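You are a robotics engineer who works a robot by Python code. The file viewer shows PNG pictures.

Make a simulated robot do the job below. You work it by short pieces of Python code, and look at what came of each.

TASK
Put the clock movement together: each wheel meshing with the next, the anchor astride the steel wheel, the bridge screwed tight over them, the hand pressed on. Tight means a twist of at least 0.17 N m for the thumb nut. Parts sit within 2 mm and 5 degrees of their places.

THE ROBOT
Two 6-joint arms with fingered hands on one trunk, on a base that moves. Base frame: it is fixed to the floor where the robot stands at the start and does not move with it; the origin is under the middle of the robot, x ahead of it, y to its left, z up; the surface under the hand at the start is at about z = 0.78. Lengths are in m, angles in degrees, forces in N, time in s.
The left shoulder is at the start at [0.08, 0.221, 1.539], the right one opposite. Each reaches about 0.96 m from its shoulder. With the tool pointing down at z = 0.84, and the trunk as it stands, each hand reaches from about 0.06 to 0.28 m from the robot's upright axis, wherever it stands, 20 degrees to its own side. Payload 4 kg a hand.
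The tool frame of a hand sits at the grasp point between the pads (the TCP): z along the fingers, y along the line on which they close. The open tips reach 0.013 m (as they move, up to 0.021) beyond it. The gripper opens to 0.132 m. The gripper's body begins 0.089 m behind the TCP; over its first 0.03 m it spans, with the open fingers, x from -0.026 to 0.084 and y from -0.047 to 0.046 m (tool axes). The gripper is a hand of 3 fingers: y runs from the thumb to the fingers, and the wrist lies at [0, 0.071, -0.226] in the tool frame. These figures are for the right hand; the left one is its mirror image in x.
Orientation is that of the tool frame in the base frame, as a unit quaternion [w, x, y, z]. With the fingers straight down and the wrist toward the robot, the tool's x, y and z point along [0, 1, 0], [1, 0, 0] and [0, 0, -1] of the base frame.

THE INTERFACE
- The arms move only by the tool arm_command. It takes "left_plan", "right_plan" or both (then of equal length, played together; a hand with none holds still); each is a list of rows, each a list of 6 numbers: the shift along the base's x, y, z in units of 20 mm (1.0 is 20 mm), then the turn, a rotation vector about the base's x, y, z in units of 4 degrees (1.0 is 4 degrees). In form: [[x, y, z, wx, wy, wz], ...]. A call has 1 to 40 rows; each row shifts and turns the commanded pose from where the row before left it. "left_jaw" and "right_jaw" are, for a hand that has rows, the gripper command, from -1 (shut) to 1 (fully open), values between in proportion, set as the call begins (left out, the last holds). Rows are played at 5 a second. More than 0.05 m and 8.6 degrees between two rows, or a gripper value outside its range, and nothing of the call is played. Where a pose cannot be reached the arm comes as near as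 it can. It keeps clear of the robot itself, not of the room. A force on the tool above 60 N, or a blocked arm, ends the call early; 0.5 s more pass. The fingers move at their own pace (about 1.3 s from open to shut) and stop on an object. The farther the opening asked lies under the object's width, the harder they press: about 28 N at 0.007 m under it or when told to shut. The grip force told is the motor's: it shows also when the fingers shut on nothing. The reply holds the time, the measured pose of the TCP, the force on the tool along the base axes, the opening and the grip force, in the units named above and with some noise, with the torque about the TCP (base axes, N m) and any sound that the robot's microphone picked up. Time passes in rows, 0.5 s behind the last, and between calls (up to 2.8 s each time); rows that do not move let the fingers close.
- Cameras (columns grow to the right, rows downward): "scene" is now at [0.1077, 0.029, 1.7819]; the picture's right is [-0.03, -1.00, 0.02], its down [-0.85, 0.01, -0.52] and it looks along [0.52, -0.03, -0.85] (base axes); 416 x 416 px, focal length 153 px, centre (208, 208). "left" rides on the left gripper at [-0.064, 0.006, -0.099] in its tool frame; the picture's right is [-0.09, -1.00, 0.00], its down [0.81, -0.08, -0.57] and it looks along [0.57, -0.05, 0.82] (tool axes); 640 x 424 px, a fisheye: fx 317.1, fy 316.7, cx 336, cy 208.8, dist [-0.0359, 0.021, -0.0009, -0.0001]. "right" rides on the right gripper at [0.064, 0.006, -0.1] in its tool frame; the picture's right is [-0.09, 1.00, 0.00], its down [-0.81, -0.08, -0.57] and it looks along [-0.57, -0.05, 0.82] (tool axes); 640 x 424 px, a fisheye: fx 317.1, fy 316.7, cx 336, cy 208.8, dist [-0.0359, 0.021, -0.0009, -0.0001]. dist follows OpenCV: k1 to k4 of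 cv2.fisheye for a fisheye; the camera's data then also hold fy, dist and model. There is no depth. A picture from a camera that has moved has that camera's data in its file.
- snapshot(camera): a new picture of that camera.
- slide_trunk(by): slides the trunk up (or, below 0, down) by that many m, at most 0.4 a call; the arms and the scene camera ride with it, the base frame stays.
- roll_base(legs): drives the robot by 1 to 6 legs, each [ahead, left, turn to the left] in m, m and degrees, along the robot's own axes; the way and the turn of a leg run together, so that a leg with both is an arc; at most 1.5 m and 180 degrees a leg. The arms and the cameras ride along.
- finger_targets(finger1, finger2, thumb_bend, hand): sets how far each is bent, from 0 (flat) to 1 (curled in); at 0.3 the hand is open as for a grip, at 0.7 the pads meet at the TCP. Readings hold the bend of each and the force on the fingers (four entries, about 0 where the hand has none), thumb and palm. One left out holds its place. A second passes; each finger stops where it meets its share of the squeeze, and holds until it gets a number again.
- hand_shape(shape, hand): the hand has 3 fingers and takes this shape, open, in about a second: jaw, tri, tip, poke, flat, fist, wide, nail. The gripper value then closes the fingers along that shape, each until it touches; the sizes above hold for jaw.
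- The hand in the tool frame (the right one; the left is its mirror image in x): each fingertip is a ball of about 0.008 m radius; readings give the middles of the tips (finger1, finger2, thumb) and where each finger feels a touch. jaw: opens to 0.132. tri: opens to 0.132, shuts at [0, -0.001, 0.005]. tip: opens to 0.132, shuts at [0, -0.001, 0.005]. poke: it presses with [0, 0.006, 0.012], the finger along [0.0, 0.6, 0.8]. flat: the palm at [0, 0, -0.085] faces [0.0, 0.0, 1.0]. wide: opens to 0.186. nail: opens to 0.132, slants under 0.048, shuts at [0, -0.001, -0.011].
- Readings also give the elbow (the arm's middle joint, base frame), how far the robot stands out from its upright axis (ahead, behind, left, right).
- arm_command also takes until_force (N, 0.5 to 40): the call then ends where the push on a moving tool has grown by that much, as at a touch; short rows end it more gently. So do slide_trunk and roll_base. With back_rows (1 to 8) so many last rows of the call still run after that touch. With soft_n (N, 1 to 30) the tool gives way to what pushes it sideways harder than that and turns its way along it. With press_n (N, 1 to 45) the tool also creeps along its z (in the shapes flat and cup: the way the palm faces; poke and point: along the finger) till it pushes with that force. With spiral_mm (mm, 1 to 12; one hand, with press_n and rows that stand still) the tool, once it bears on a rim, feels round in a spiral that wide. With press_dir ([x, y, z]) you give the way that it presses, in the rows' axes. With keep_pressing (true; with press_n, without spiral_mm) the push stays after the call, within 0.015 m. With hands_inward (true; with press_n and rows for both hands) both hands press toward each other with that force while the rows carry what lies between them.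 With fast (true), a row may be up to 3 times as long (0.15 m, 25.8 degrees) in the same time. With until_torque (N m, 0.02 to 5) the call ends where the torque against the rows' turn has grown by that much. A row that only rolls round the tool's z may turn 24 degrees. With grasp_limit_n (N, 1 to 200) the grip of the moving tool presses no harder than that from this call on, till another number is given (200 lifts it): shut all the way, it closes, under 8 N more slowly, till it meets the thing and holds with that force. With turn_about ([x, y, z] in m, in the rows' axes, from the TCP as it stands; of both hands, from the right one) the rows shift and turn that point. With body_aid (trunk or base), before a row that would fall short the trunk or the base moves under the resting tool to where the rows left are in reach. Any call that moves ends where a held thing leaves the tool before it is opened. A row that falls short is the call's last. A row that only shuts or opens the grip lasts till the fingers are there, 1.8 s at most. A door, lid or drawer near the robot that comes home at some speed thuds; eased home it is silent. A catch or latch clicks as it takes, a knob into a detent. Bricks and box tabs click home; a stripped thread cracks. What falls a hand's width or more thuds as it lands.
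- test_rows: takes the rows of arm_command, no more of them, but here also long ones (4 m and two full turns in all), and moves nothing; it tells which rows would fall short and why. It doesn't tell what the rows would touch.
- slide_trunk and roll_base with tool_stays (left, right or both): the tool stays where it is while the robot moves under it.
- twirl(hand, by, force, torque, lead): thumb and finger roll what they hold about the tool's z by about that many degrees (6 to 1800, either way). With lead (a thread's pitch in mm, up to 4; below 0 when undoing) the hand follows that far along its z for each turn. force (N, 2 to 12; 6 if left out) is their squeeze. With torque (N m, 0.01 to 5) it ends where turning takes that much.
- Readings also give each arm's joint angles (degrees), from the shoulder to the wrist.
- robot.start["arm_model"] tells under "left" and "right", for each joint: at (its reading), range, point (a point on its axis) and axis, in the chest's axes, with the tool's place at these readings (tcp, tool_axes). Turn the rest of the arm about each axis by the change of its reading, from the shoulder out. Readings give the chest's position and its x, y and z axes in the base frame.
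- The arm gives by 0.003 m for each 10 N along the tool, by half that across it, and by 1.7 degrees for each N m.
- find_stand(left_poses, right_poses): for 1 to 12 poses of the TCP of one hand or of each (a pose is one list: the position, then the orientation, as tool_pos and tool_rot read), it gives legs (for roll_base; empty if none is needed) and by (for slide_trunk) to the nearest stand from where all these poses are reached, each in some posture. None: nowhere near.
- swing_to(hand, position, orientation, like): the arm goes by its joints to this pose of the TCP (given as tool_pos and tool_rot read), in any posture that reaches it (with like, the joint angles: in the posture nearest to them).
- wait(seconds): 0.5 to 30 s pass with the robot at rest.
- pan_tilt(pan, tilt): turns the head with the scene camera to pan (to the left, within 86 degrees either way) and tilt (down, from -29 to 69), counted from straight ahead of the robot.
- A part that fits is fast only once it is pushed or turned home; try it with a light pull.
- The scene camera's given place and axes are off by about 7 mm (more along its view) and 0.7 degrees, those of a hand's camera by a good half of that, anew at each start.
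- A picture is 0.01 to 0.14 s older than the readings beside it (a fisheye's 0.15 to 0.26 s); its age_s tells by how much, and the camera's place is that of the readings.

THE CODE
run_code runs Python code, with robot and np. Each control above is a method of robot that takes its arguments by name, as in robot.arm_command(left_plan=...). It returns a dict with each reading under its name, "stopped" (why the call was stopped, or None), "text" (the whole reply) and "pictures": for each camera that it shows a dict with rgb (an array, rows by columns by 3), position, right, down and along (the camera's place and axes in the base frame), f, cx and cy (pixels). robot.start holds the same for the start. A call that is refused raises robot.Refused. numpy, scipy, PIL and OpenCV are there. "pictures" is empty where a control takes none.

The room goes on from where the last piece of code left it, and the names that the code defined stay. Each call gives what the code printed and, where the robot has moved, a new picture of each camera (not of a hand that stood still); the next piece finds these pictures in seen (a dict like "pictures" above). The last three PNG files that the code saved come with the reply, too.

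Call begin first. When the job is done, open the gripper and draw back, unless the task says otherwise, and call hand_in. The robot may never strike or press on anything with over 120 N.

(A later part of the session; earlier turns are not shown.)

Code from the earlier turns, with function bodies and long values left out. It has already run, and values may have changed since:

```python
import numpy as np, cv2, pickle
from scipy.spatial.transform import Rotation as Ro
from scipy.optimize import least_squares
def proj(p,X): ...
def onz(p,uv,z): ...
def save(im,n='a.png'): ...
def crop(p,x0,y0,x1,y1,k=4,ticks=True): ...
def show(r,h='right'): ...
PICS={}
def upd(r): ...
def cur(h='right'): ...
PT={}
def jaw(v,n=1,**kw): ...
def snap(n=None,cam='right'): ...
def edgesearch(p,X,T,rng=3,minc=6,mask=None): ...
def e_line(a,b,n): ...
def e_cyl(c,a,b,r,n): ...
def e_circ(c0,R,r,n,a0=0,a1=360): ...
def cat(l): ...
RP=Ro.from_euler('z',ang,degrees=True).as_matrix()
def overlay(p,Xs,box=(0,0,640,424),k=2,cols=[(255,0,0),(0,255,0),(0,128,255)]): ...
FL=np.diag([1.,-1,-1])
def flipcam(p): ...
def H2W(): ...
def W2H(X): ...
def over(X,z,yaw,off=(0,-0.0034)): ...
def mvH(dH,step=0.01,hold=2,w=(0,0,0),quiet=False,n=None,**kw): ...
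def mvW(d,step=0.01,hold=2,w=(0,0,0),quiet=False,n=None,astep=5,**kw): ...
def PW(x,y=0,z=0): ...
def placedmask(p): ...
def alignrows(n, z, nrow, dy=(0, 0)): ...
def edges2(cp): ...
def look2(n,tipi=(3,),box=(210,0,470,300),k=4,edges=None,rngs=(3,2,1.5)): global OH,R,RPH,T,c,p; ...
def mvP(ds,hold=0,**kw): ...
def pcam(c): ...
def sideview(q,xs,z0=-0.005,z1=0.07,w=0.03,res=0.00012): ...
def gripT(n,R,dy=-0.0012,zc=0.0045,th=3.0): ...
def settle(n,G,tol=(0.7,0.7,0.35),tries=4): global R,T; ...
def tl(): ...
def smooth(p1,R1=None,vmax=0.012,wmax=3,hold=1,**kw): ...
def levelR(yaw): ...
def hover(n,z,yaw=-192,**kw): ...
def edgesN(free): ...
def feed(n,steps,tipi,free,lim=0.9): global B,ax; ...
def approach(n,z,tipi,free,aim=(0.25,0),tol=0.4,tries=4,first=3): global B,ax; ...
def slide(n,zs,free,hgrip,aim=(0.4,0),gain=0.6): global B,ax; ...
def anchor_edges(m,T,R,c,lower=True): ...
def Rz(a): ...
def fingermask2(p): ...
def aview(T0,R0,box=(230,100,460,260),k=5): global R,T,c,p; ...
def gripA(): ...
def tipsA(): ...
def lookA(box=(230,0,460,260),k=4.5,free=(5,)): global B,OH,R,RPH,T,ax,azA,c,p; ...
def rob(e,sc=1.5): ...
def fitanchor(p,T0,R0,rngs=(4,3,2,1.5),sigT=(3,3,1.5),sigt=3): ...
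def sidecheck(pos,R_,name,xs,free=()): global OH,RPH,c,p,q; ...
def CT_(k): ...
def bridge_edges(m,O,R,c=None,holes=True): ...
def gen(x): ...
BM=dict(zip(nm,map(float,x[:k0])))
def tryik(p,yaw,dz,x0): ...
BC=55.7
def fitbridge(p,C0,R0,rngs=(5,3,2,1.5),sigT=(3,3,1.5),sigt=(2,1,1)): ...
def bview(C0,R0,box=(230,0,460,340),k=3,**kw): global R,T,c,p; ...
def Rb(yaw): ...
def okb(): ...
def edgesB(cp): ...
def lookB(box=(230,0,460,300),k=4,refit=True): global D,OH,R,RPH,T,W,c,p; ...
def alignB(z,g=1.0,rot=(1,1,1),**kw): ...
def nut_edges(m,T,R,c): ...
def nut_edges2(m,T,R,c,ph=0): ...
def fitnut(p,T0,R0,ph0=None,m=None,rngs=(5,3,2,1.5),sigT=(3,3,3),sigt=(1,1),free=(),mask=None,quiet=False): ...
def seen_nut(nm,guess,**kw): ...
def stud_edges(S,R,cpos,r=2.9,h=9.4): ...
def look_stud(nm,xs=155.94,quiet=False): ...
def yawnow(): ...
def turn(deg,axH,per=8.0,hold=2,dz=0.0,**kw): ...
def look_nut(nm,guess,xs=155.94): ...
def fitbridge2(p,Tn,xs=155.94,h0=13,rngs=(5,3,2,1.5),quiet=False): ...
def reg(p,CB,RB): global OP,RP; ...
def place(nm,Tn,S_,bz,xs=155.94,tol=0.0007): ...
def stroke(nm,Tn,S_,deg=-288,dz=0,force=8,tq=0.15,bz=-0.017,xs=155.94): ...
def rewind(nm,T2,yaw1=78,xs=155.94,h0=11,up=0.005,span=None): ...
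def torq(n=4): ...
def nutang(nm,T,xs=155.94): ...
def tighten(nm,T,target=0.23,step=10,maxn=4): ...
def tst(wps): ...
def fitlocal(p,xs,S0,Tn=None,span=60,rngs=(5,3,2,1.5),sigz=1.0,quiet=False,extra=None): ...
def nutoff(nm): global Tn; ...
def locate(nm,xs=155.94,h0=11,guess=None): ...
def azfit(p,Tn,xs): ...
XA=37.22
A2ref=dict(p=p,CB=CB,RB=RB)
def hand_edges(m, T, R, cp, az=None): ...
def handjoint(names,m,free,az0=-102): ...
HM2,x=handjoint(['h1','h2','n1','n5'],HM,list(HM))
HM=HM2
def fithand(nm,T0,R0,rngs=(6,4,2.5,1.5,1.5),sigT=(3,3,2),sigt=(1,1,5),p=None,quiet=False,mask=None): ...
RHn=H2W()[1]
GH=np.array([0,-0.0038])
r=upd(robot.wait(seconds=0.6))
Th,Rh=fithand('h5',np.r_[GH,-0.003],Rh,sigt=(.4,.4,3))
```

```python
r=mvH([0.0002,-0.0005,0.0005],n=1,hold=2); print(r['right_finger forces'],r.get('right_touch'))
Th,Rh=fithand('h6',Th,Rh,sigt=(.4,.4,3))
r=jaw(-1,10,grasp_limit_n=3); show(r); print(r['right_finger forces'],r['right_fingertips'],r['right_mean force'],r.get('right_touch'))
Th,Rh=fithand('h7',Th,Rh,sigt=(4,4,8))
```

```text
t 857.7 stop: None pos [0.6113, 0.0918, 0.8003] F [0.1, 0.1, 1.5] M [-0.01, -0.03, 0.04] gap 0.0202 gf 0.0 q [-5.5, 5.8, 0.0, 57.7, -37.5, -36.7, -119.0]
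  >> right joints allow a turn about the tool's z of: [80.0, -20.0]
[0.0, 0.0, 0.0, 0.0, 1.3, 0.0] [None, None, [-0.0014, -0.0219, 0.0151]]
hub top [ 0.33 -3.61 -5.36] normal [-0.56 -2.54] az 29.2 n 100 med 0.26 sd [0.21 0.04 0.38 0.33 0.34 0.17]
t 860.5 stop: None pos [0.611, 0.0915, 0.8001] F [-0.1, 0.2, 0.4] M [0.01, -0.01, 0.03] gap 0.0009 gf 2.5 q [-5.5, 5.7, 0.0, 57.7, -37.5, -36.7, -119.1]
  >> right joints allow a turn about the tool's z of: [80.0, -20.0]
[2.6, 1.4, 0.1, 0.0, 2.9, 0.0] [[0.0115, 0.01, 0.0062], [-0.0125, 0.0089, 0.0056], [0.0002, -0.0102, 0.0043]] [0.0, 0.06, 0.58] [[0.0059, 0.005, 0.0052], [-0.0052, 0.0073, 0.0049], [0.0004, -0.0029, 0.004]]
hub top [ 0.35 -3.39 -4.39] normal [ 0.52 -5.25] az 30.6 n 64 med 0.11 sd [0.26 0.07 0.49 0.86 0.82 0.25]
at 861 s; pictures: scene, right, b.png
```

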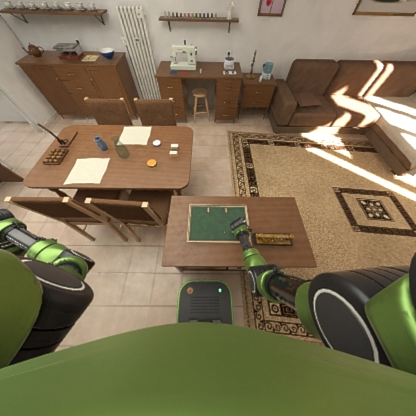

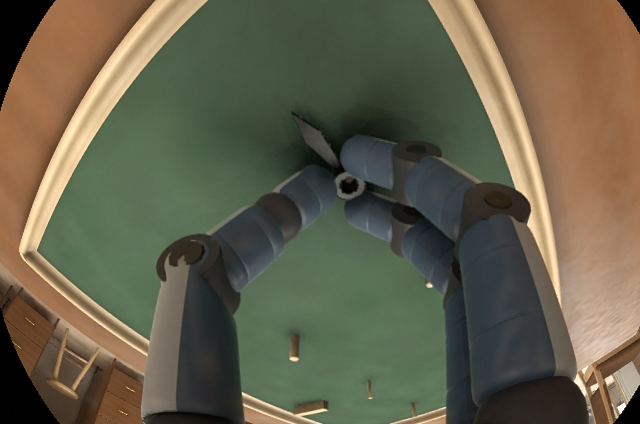

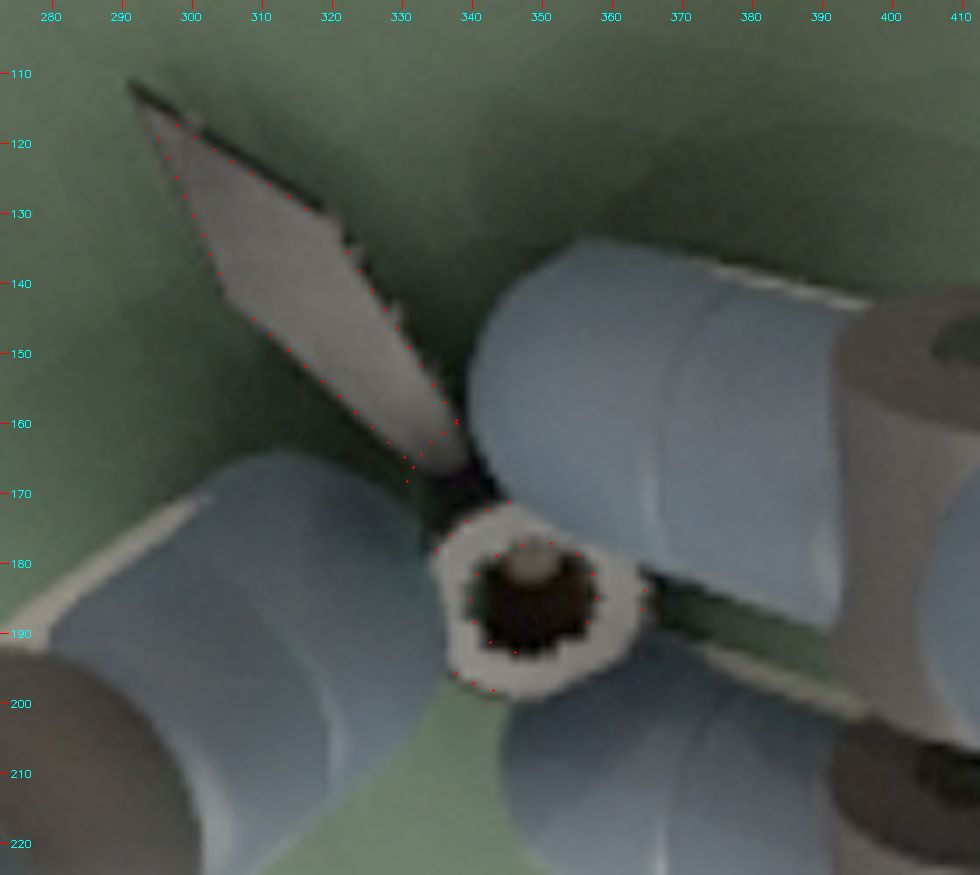

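```python
for i,dz in enumerate((0.004,0.010)):
    r=mvW([0,0,dz],step=0.0012,hold=2); print(r['right_finger forces'],r['right_fingertips'],r['right_mean force'],r.get('right_touch'))
    Th,Rh=fithand('h8_%d'%i,Th,Rh,sigt=(5,5,8))
    if np.degrees(np.arccos(Rh[2,2]))>12: break
```

```text
t 861.8 stop: None pos [0.6106, 0.0907, 0.8051] F [0.6, 0.2, 0.3] M [0.0, -0.01, 0.01] gap 0.0009 gf 2.9 q [-5.4, 5.3, 0.0, 59.1, -36.7, -37.4, -120.0]
  >> right joints allow a turn about the tool's z of: [80.0, -20.0]
[2.6, 1.5, 0.0, 0.1, 3.0, 0.0] [[0.0115, 0.01, 0.0062], [-0.0125, 0.0089, 0.0056], [0.0002, -0.0102, 0.0043]] [0.13, 0.02, 0.34] [[0.0066, 0.0053, 0.0049], [-0.0048, 0.0067, 0.0056], [0.001, -0.0027, 0.0043]]
hub top [ 0.28 -3.33 -4.35] normal [ 0.62 -2.87] az 31.3 n 62 med 0.21 sd [0.28 0.08 0.52 0.93 0.95 0.33]
t 864.2 stop: None pos [0.6117, 0.0927, 0.8146] F [0.4, 0.3, -0.2] M [-0.02, -0.04, 0.02] gap 0.0008 gf 2.9 q [-5.5, 4.2, 0.0, 62.3, -35.1, -39.2, -122.0]
  >> right joints allow a turn about the tool's z of: [100.0, -20.0]
[2.8, 1.3, 0.0, 0.0, 3.0, 0.0] [[0.0117, 0.0084, 0.0051], [-0.0125, 0.0089, 0.0056], [0.0002, -0.0102, 0.0043]] [-0.19, -0.43, -0.13] [[0.006, 0.0055, 0.0041], [-0.0047, 0.0067, 0.0049], [0.0004, -0.0031, 0.005]]
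hub top [-0.05 -3.35 -4.82] normal [ 3.09 -2.59] az 31.7 n 52 med 0.22 sd [0.3  0.08 0.56 1.06 1.37 0.32]
at 864 s; pictures: scene, right, b.png
```

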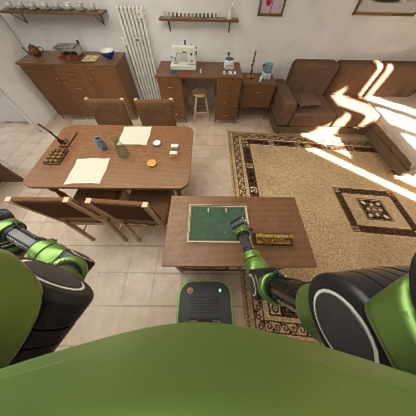

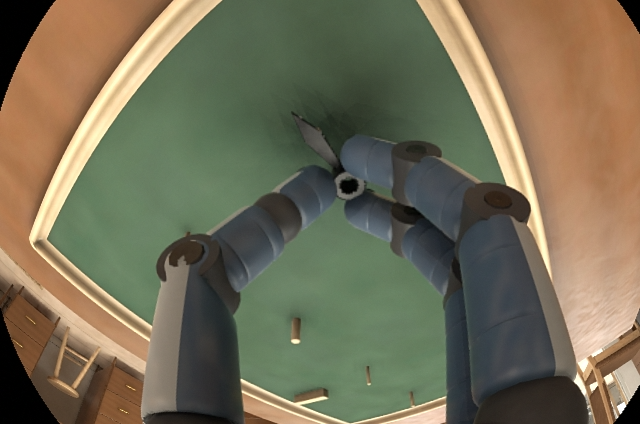

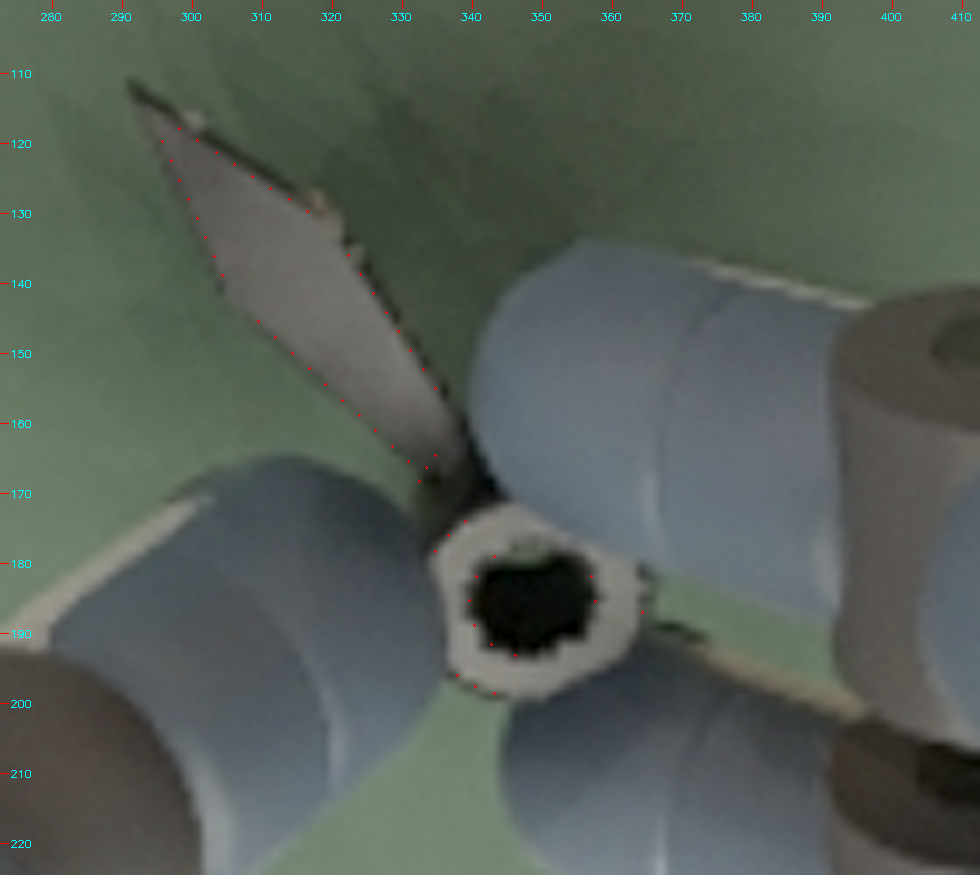

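```python
tp,_=cur()
r=smooth([tp[0]-0.005,tp[1]-0.005,0.895],Rb(125),vmax=0.007,wmax=2,hold=0)
r=smooth(over(PW(XA,0,0),0.895,78,off=Th[:2]),Rb(78),vmax=0.009,wmax=2,hold=2); print(r['right_finger forces'],r.get('right_touch'))
Th,Rh=fithand('h9',Th,Rh,sigt=(3,3,8))
save(np.hstack([crop(PICS[k],280,100,380,210,6) for k in('h8_1','h9')]),'a.png')
```

```text
t 867.7 stop: None pos [0.6062, 0.0862, 0.8947] F [0.7, -0.3, -1.1] M [0.0, 0.01, 0.01] gap 0.001 gf 3.0 q [-5.9, -0.1, 0.0, 81.9, -32.5, -59.2, -119.7]
  >> right joints allow a turn about the tool's z of: [310.0, -30.0]
t 875.4 stop: None pos [0.5132, -0.1268, 0.8957] F [0.2, -0.2, 0.0] M [0.01, 0.0, 0.02] gap 0.001 gf 3.2 q [24.8, 4.9, 0.0, 76.1, -37.0, -67.6, -104.0]
  >> right joints allow a turn about the tool's z of: [290.0, -50.0]
[2.8, 1.3, 0.0, 0.0, 3.0, 0.1] [[0.0059, 0.0049, 0.0051], [-0.0051, 0.0069, 0.0063], [0.0003, -0.0032, 0.0058]]
hub top [ 3.27 -3.9   1.09] normal [ 0.72 -5.43] az 32.6 n 48 med 0.32 sd [0.31 0.1  0.57 0.99 1.23 0.32]
at 875 s; pictures: scene, right, b.png, a.png
```

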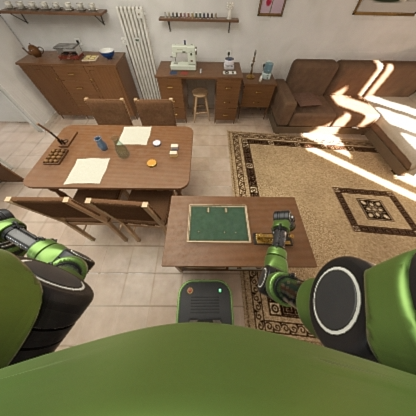

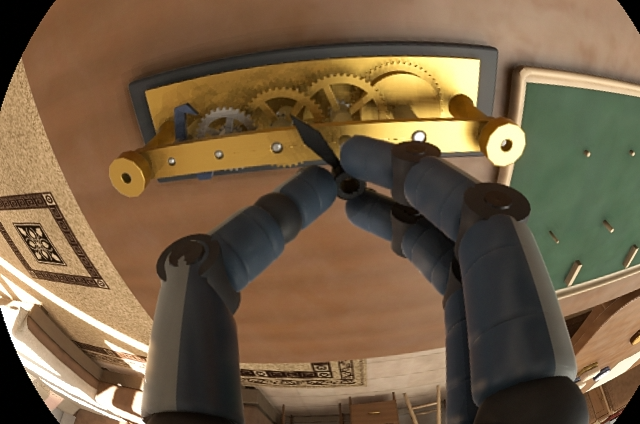

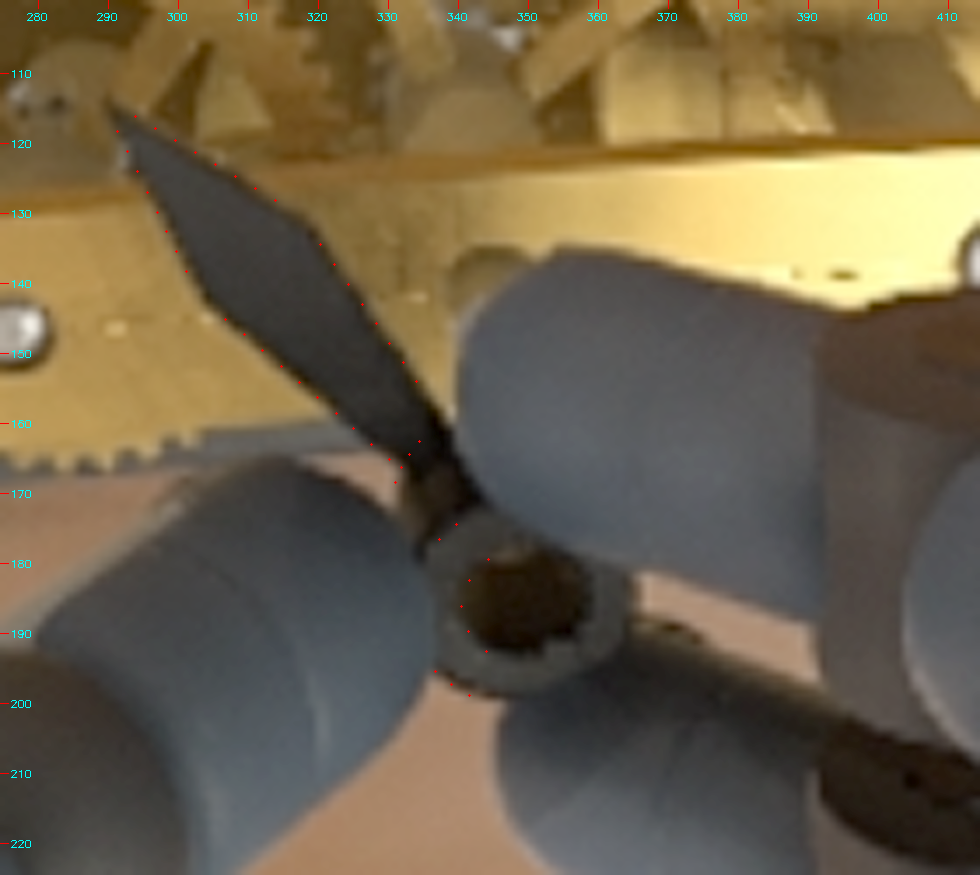

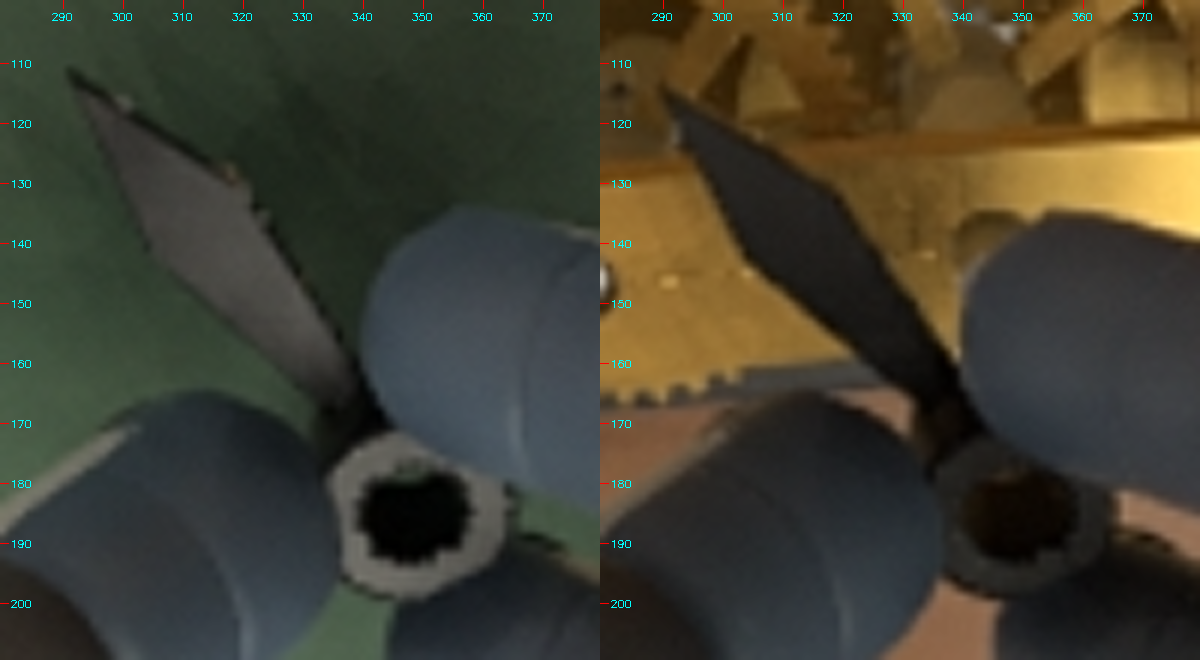

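```python
c0=flipcam(A2ref['p']); Sg=A2ref['CB']+A2ref['RB']@np.array([XA-BC,0,10.3])/1000; print(proj(c0,Sg))
St=onz(c0,[(343.2,155.0)],Sg[2])[0]; dA=A2ref['RB'].T@(St-Sg); print(dA*1000)
HB=np.array([0.0001,-0.0027,-0.0156])
def hubmask(p):
    c=flipcam(p); m=np.zeros(p['rgb'].shape[:2],np.uint8)
    cv2.fillConvexPoly(m,np.array([(284,108),(324,124),(372,180),(368,204),(330,204),(298,148)],np.int32),1); return m>0
def a2off(nm):
    p=snap(nm); RH=p['tR']@FL; c=flipcam(p); x=np.zeros(6); mk=fingermask2(p)|hubmask(p)
    S0=RH.T@(PW(XA,0,52)-p['tp']); R0=RH.T@RP
    Xb,Tb_=bridge_edges(BM,np.array([-XA/1000,0,0]),np.eye(3)); k=(Xb[:,0]>-0.068)&(Xb[:,0]<0.10); Xb,Tb_=Xb[k],Tb_[k]
    def pose(x): return S0+x[:3]/1000,Ro.from_rotvec(np.radians(x[3:])).as_matrix()@R0
    def gen(x):
        S_,R_=pose(x); return S_+Xb@R_.T,Tb_@R_.T
    for rng in (5,3,2,1.5):
        E=edgesearch(c,*gen(x),rng=rng,mask=mk)
        f=lambda x: np.r_[rob(((proj(c,gen(x)[0])-E[0])*E[1]).sum(1)*E[2]/0.6),x[:3]/(3,3,1.2),x[3:]/(.5,.4,1)]
        r=least_squares(f,x,max_nfev=20); x=r.x
    S_,R_=pose(x); d=S_+R_@(dA*[1,0.7,0]+[0,0,0.0103])-HB
    print('hole',(S_*1000).round(2),'n',E[2].sum(),'med',round(np.median(np.abs(r.fun[:-6][E[2]]))*0.6,2),'rot',x[3:].round(2),' arbor tip - hub bottom',(d*1000).round(2))
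    save(overlay(c,[gen(x)[0][E[2]]],(130,80,520,230),3.5),'a.png')
    return d
d=a2off('h10')
r=smooth(cur()[0]+H2W()[1]@(d-np.array([0,0.002*0.05,-0.003])),vmax=0.004,hold=2)
d=a2off('h11')
save(np.hstack([crop(PICS[k],280,100,380,210,6) for k in('h9','h11')]),'b.png')
```

```text
[[343.2018 157.1133]]
[-0.0636 -1.0479  0.007 ]
hole [  0.05  -2.8  -47.08] n 124 med 0.24 rot [ 0.16 -0.04 -0.11]  arbor tip - hub bottom [  0.61  -0.57 -21.18]
t 877.3 stop: None pos [0.5133, -0.1266, 0.8767] F [-0.6, -0.9, 0.1] M [0.0, 0.0, -0.02] gap 0.001 gf 2.6 q [24.7, 5.7, 0.0, 72.0, -38.0, -65.0, -101.6]
  >> right joints allow a turn about the tool's z of: [290.0, -50.0]
hole [ -0.28  -2.56 -28.29] n 91 med 0.23 rot [-0.25 -0.09  0.05]  arbor tip - hub bottom [ 0.27 -0.25 -2.4 ]
at 877 s; pictures: scene, right, a.png, b.png
```

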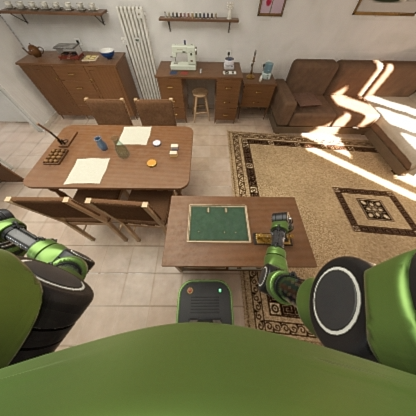

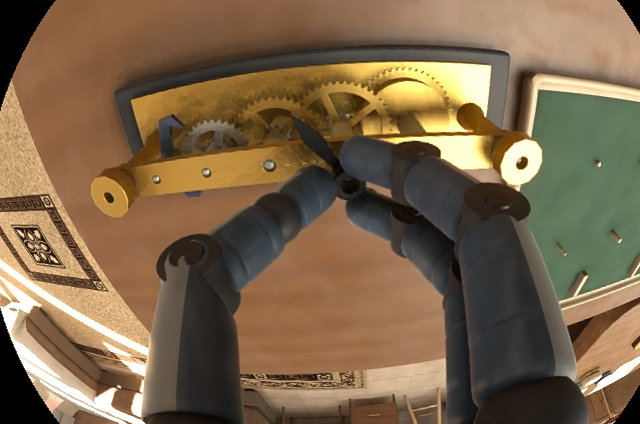

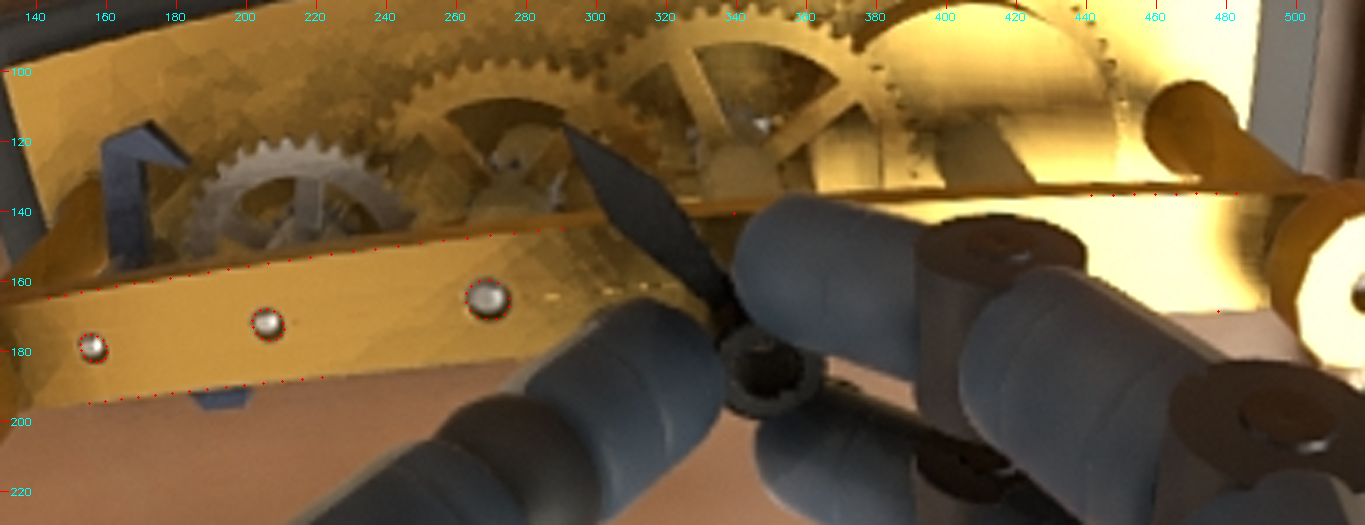

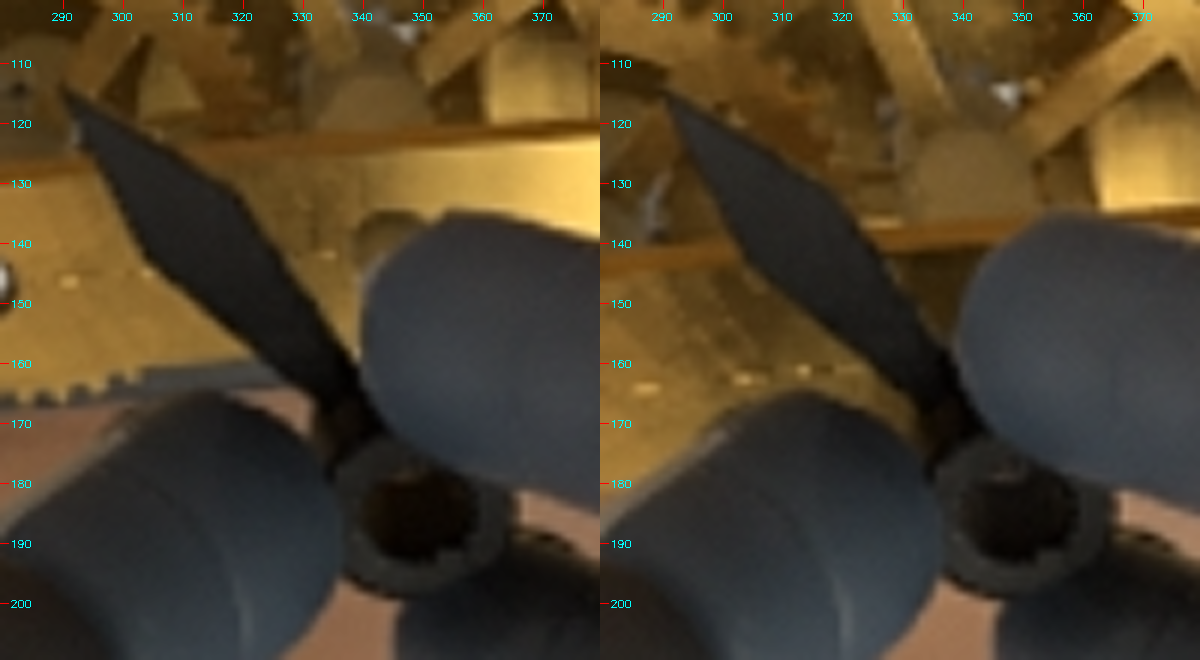

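```python
r=mvW([0,0,-0.0045],step=0.0006,hold=0,until_force=1.8); print(r['right_finger forces'],r.get('right_touch'))
r=upd(robot.wait(seconds=0.6)); print(r['right_mean force'])
d=a2off('h12')
save(np.hstack([crop(PICS[k],280,100,380,210,6) for k in('h11','h12')]),'b.png')
```

```text
t 879.2 stop: None pos [0.5123, -0.1252, 0.8723] F [-0.2, -0.6, -0.4] M [0.03, 0.02, 0.01] gap 0.002 gf 3.3 q [24.7, 6.0, 0.0, 70.8, -38.2, -64.3, -101.1]
  >> right joints allow a turn about the tool's z of: [290.0, -50.0]
[2.8, 1.5, 0.1, 0.0, 3.1, 0.0] [[0.0067, 0.0065, 0.005], [-0.0053, 0.0073, 0.0049], [0.0008, -0.003, 0.0036]]
[0.1, -0.1, -0.09]
hole [ -0.34  -3.34 -23.32] n 86 med 0.23 rot [ 0.11 -0.16 -0.13]  arbor tip - hub bottom [ 0.2  -1.1   2.58]
at 880 s; pictures: scene, right, a.png, b.png
```

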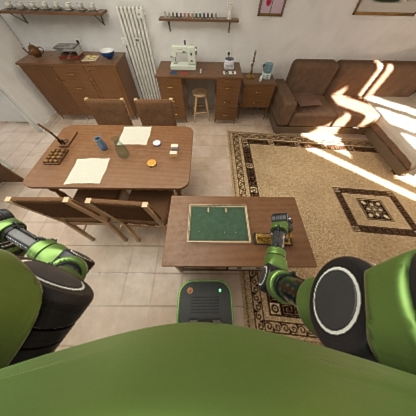

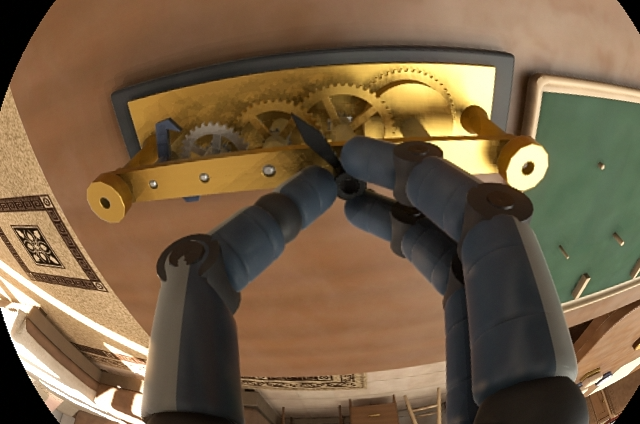

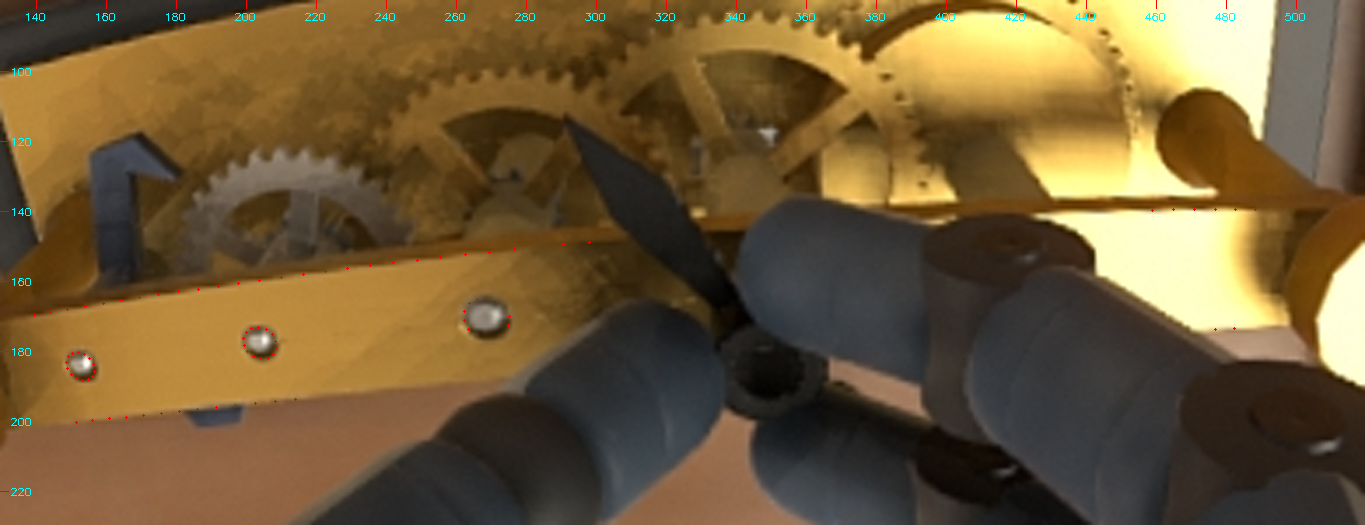

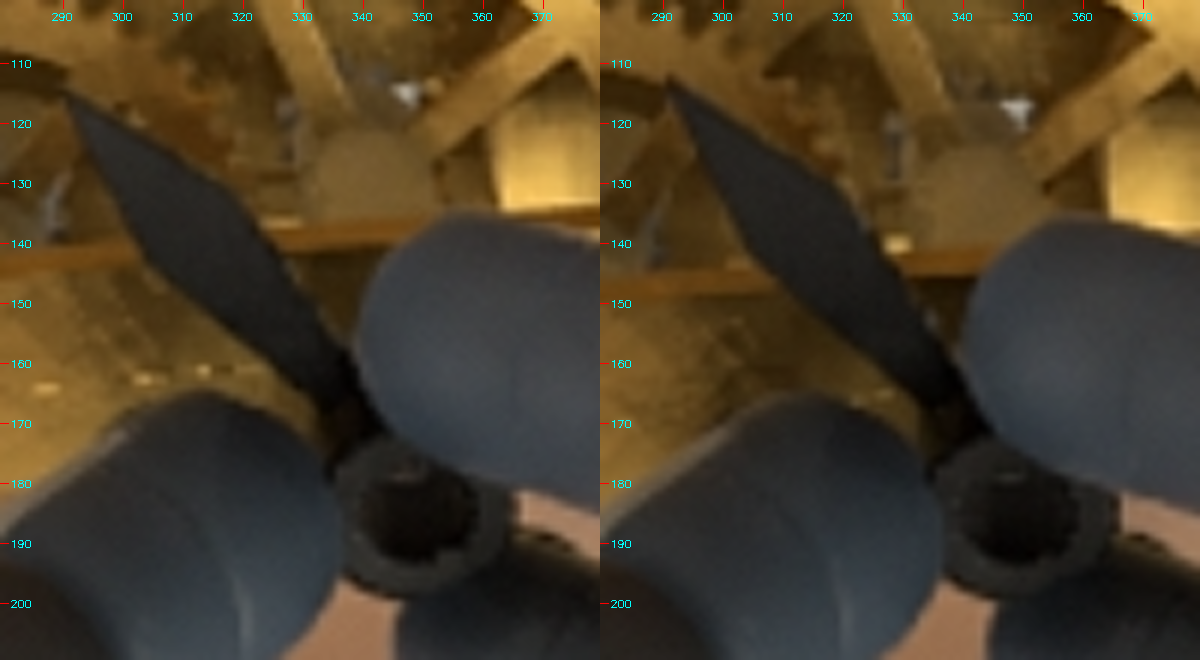

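```python
r=mvH([0,-0.0005,-0.0005],n=1,hold=0,quiet=True)
r=mvW([0,0,-0.006],step=0.0006,hold=0,until_force=2.5); print(r['right_finger forces'],r.get('right_touch'))
r=upd(robot.wait(seconds=0.6)); print(r['right_mean force'],r.get('right_touch'))
d=a2off('h13')
save(np.hstack([crop(PICS[k],280,100,380,210,6) for k in('h12','h13')]),'b.png')
```

```text
t 883.0 stop: None pos [0.5132, -0.1247, 0.8657] F [-1.7, -0.2, 0.6] M [-0.01, 0.03, 0.0] gap 0.0016 gf 2.6 q [24.6, 6.4, 0.0, 69.1, -38.6, -63.4, -100.1]
  >> right joints allow a turn about the tool's z of: [290.0, -50.0]
[3.3, 1.4, 0.0, 0.1, 3.7, 0.0] [[0.0057, 0.0064, 0.0054], [-0.0048, 0.0071, 0.0055], [0.0005, -0.0028, 0.0049]]
[-0.56, -0.43, 0.28] [[0.0054, 0.006, 0.0053], [-0.0049, 0.0071, 0.0048], [0.001, -0.003, 0.005]]
hole [ -0.38  -2.62 -16.97] n 81 med 0.26 rot [ 0.05 -0.14 -0.09]  arbor tip - hub bottom [ 0.16 -0.37  8.93]
at 884 s; pictures: scene, right, a.png, b.png
```

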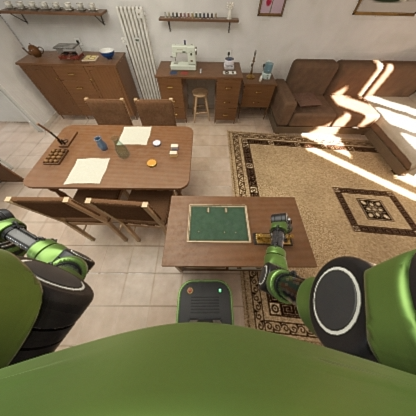

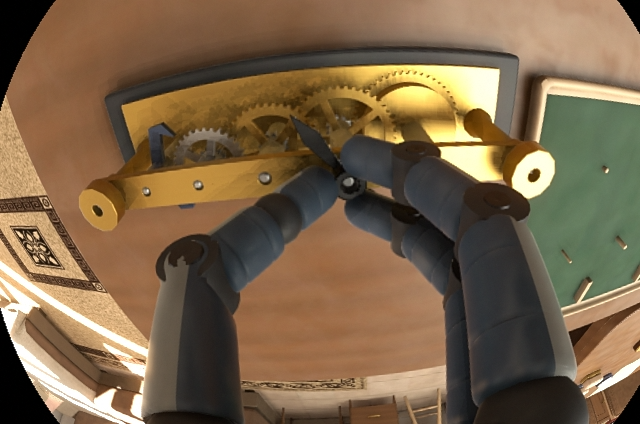

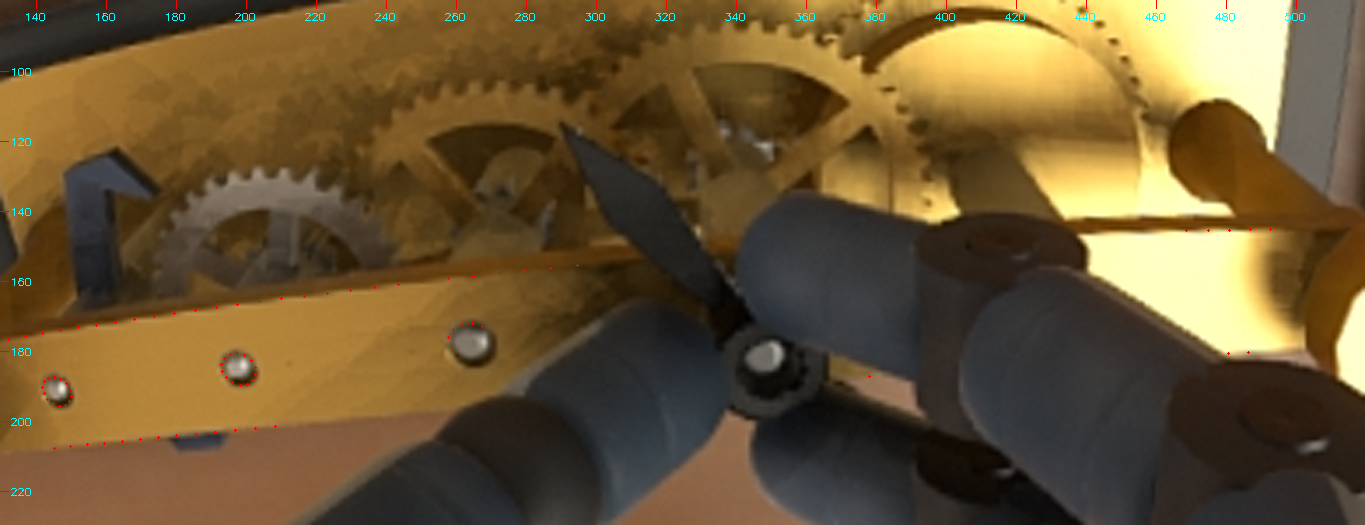

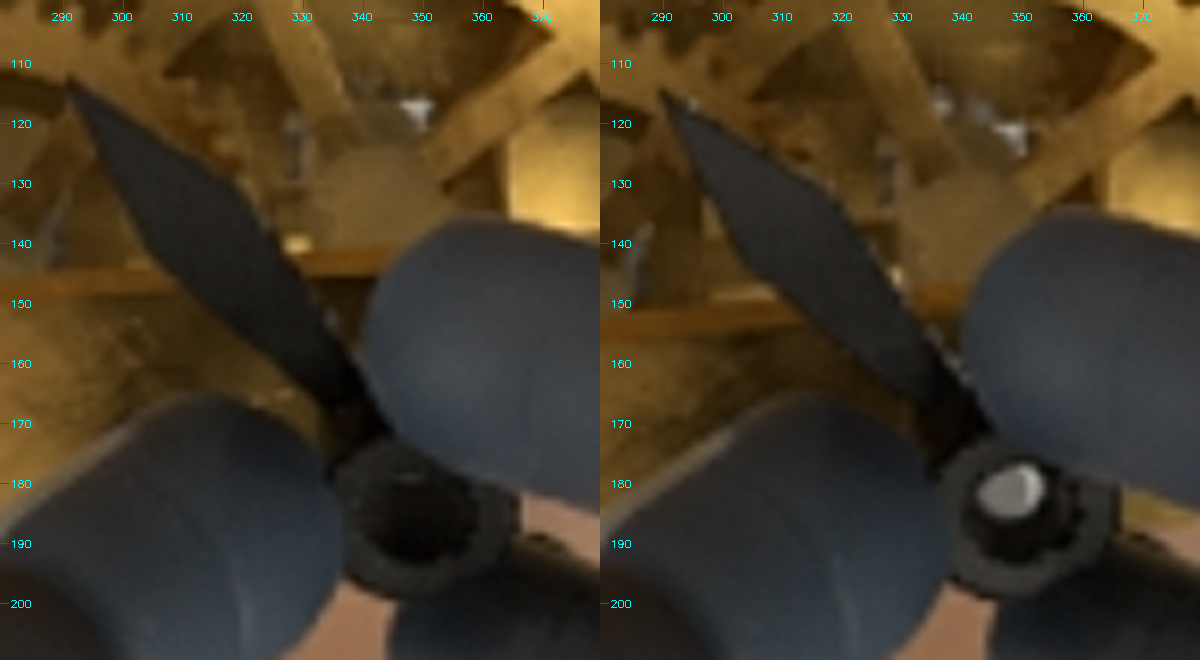

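```python
r=jaw(-0.6,5); show(r)
r=mvW([0,0,0.010],step=0.004,hold=2)
def hubheight(nm):
    p=snap(nm); RH=p['tR']@FL; c=flipcam(p)
    CB,RB,pts,c=fitbridge(p,RH.T@(PW(BC,0,51.8)-p['tp']),RH.T@RP)
    S=CB+RB@(np.array([XA-BC,0,0])/1000+dA*[1,0.7,0])
    T,R=fithand(nm,S+RB[:,2]*0.012,RH.T@Rz(HAZ),p=p,sigT=(.4,.4,3),sigt=(1,1,6))
    print('  hub top over bridge',(RB.T@(T-S)*1000).round(2),'tilt',np.degrees((RB.T@R)[:2,2]).round(1),'world az',np.degrees(np.arctan2(*(RH@R)[[1,0],0])).round(1))
    return T,R,p
HAZ=198
Th,Rh,p=hubheight('h14')
save(crop(p,280,90,390,200,9),'a.png')
```

```text
t 885.6 stop: None pos [0.5132, -0.1248, 0.8657] F [-1.0, 0.0, 1.0] M [0.0, -0.02, 0.0] gap 0.0256 gf 0.0 q [24.6, 6.4, 0.0, 69.2, -38.6, -63.3, -100.1]
  >> right joints allow a turn about the tool's z of: [290.0, -50.0]
t 886.7 stop: None pos [0.5138, -0.1267, 0.8749] F [-0.5, 0.5, -0.5] M [-0.02, 0.0, 0.0] gap 0.0256 gf 0.1 q [24.6, 5.8, 0.0, 71.7, -38.1, -64.9, -101.4]
  >> right joints allow a turn about the tool's z of: [290.0, -50.0]
bridge top centre [  0.67  15.64 -25.13] normal [-1.4 -1.2] az 88.77 n 126 med 0.32 sd [0.09 0.12 0.16 0.12 0.49 0.08]
hub top [  1.75  -2.98 -11.86] normal [-0.1  -3.06] az 34.1 n 98 med 0.33 sd [0.21 0.05 0.4  0.58 0.51 0.25]
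  hub top over bridge [ 0.24 -1.08 13.63] tilt [-1.8 -1.3] world az -157.8
at 887 s; pictures: scene, right, b.png, a.png
```

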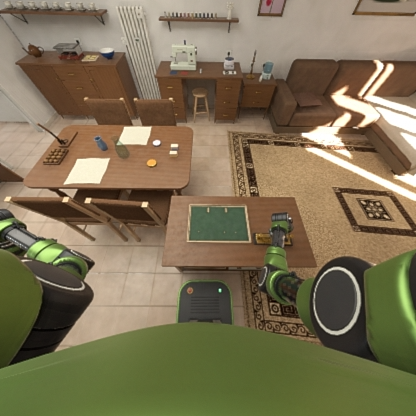

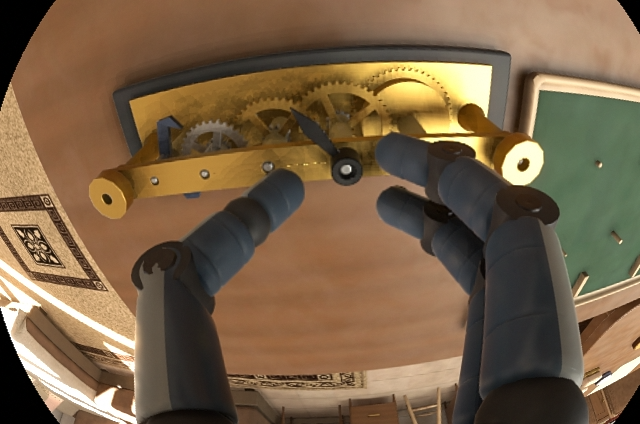

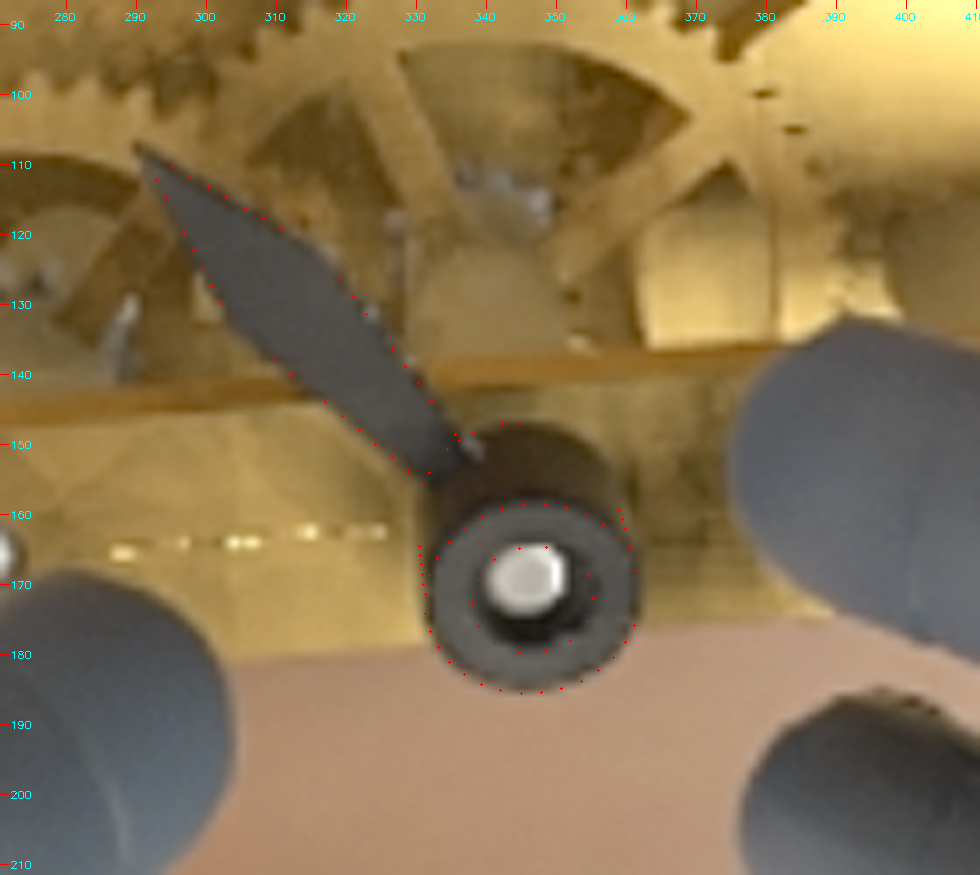

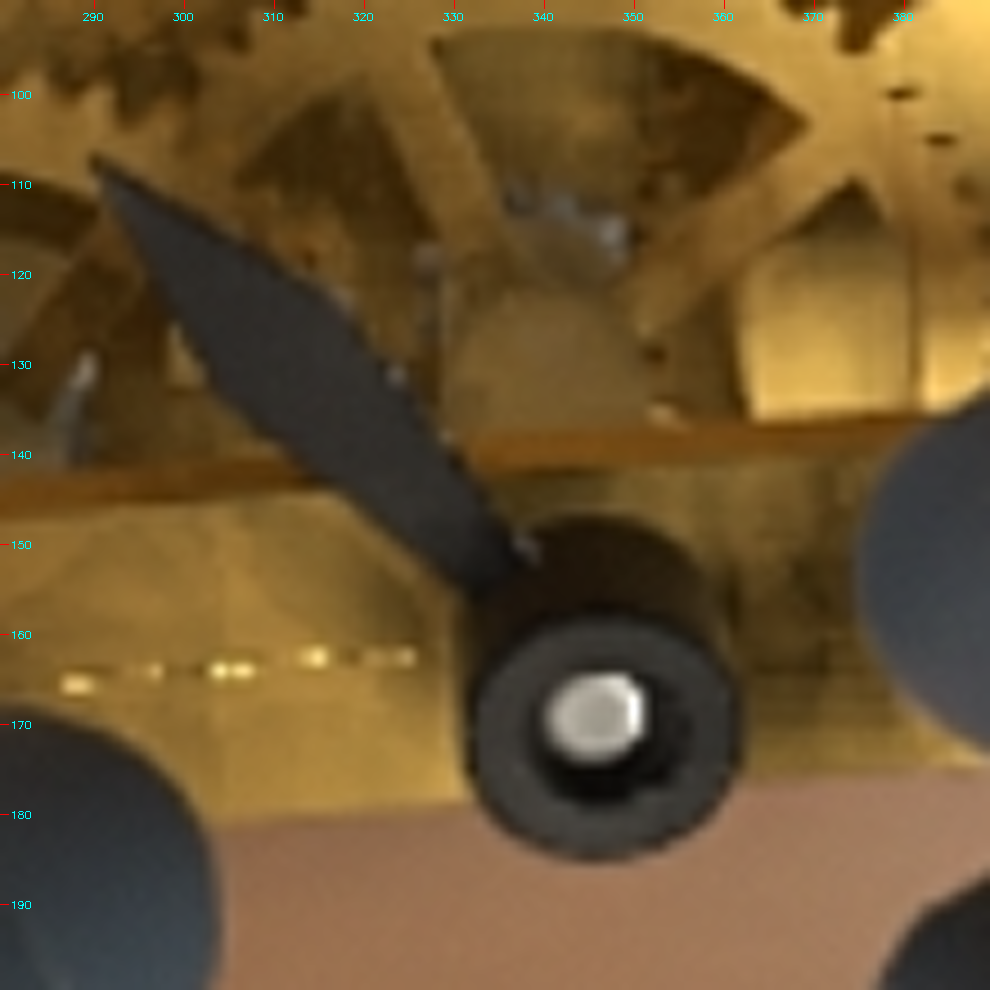

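```python
r=mvW([0,0,0.02],step=0.007,hold=0,w=H2W()[1]@np.array([2.,0,0]))
r=upd(robot.hand_shape(shape='poke',hand='right')); show(r); print(r['right_fingertips'],r['right_bend'])
r=upd(robot.wait(seconds=0.5)); print(r['right_fingertips'],r['right_bend'],r['right_tool_pos'])
p=snap('k0'); save(p['rgb'],'a.png')
```

```text
t 887.7 stop: None pos [0.5129, -0.1256, 0.896] F [-0.9, -0.7, -0.5] M [0.02, -0.02, 0.01] gap 0.0256 gf 0.1 q [23.8, 4.3, 0.0, 76.6, -39.2, -67.7, -102.3]
  >> right joints allow a turn about the tool's z of: [290.0, -50.0]
t 889.3 stop: None pos [0.513, -0.1256, 0.8959] F [0.4, 0.4, -0.2] M [-0.02, -0.02, 0.0] gap 0.0 gf 0.0 q [23.8, 4.4, 0.0, 76.5, -39.2, -67.7, -102.3]
[[0.0122, 0.0137, -0.02], [-0.0126, 0.0136, -0.0199], [0.0007, 0.0255, -0.0124]] [0.74, 0.74, 0.74]
[[0.0118, 0.0148, -0.0231], [-0.0123, 0.0148, -0.0212], [0.0, 0.0261, -0.0136]] [0.74, 0.74, 0.77] [0.513, -0.1256, 0.8959]
at 890 s; pictures: scene, right, a.png
```

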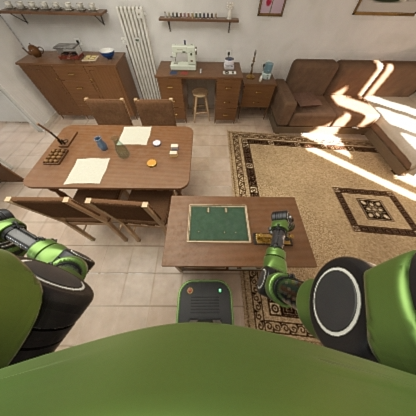

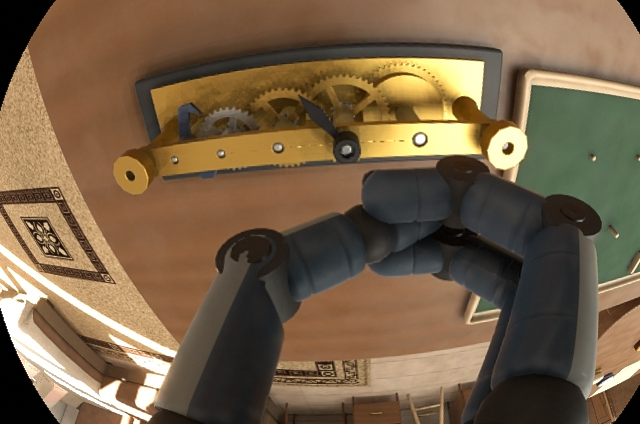

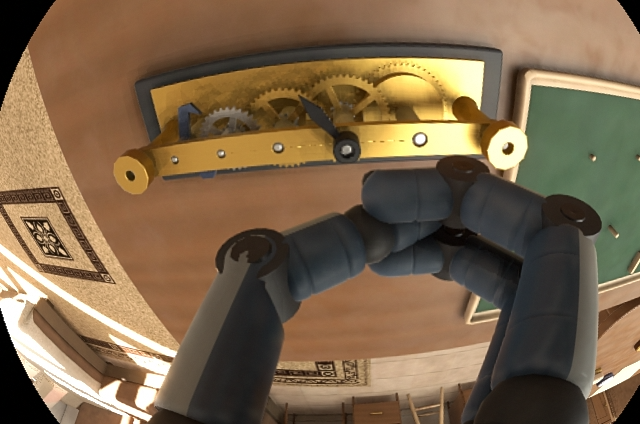

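```python
r=upd(robot.arm_command(right_plan=[[0]*6]*5,grasp_limit_n=200)); print(r['right_fingertips'],r['right_bend'],r['right_finger forces'],r['right_shape'],r['right_grasp_force'])
print([l for l in r['text'].split('\n') if not l.startswith(('left','right_'))])
```

```text
[[0.0118, 0.0148, -0.0231], [-0.0123, 0.0148, -0.0212], [0.0, 0.0261, -0.0136]] [0.74, 0.74, 0.77] [0.0, 0.0, 0.0, 0.0, 0.0, 0.1] poke 0.0
['time: 890.9', "right joints allow a turn about the tool's z of: [290.0, -50.0]", 'trunk travel left (down, up): [-0.837, 0.003]', 'robot x, y, heading: [0.1671, 0.4061, -11.9]', 'stands out: [0.494, 0.29, 0.783, 0.497]', 'chest position: [0.169, 0.4075, 1.5839]', 'chest axes: [[0.9792, -0.203, -0.0018], [0.203, 0.9792, -0.001], [0.002, 0.0006, 1.0]]', 'head pan, tilt: [0.0, 60.0]']
at 891 s; pictures: scene
```

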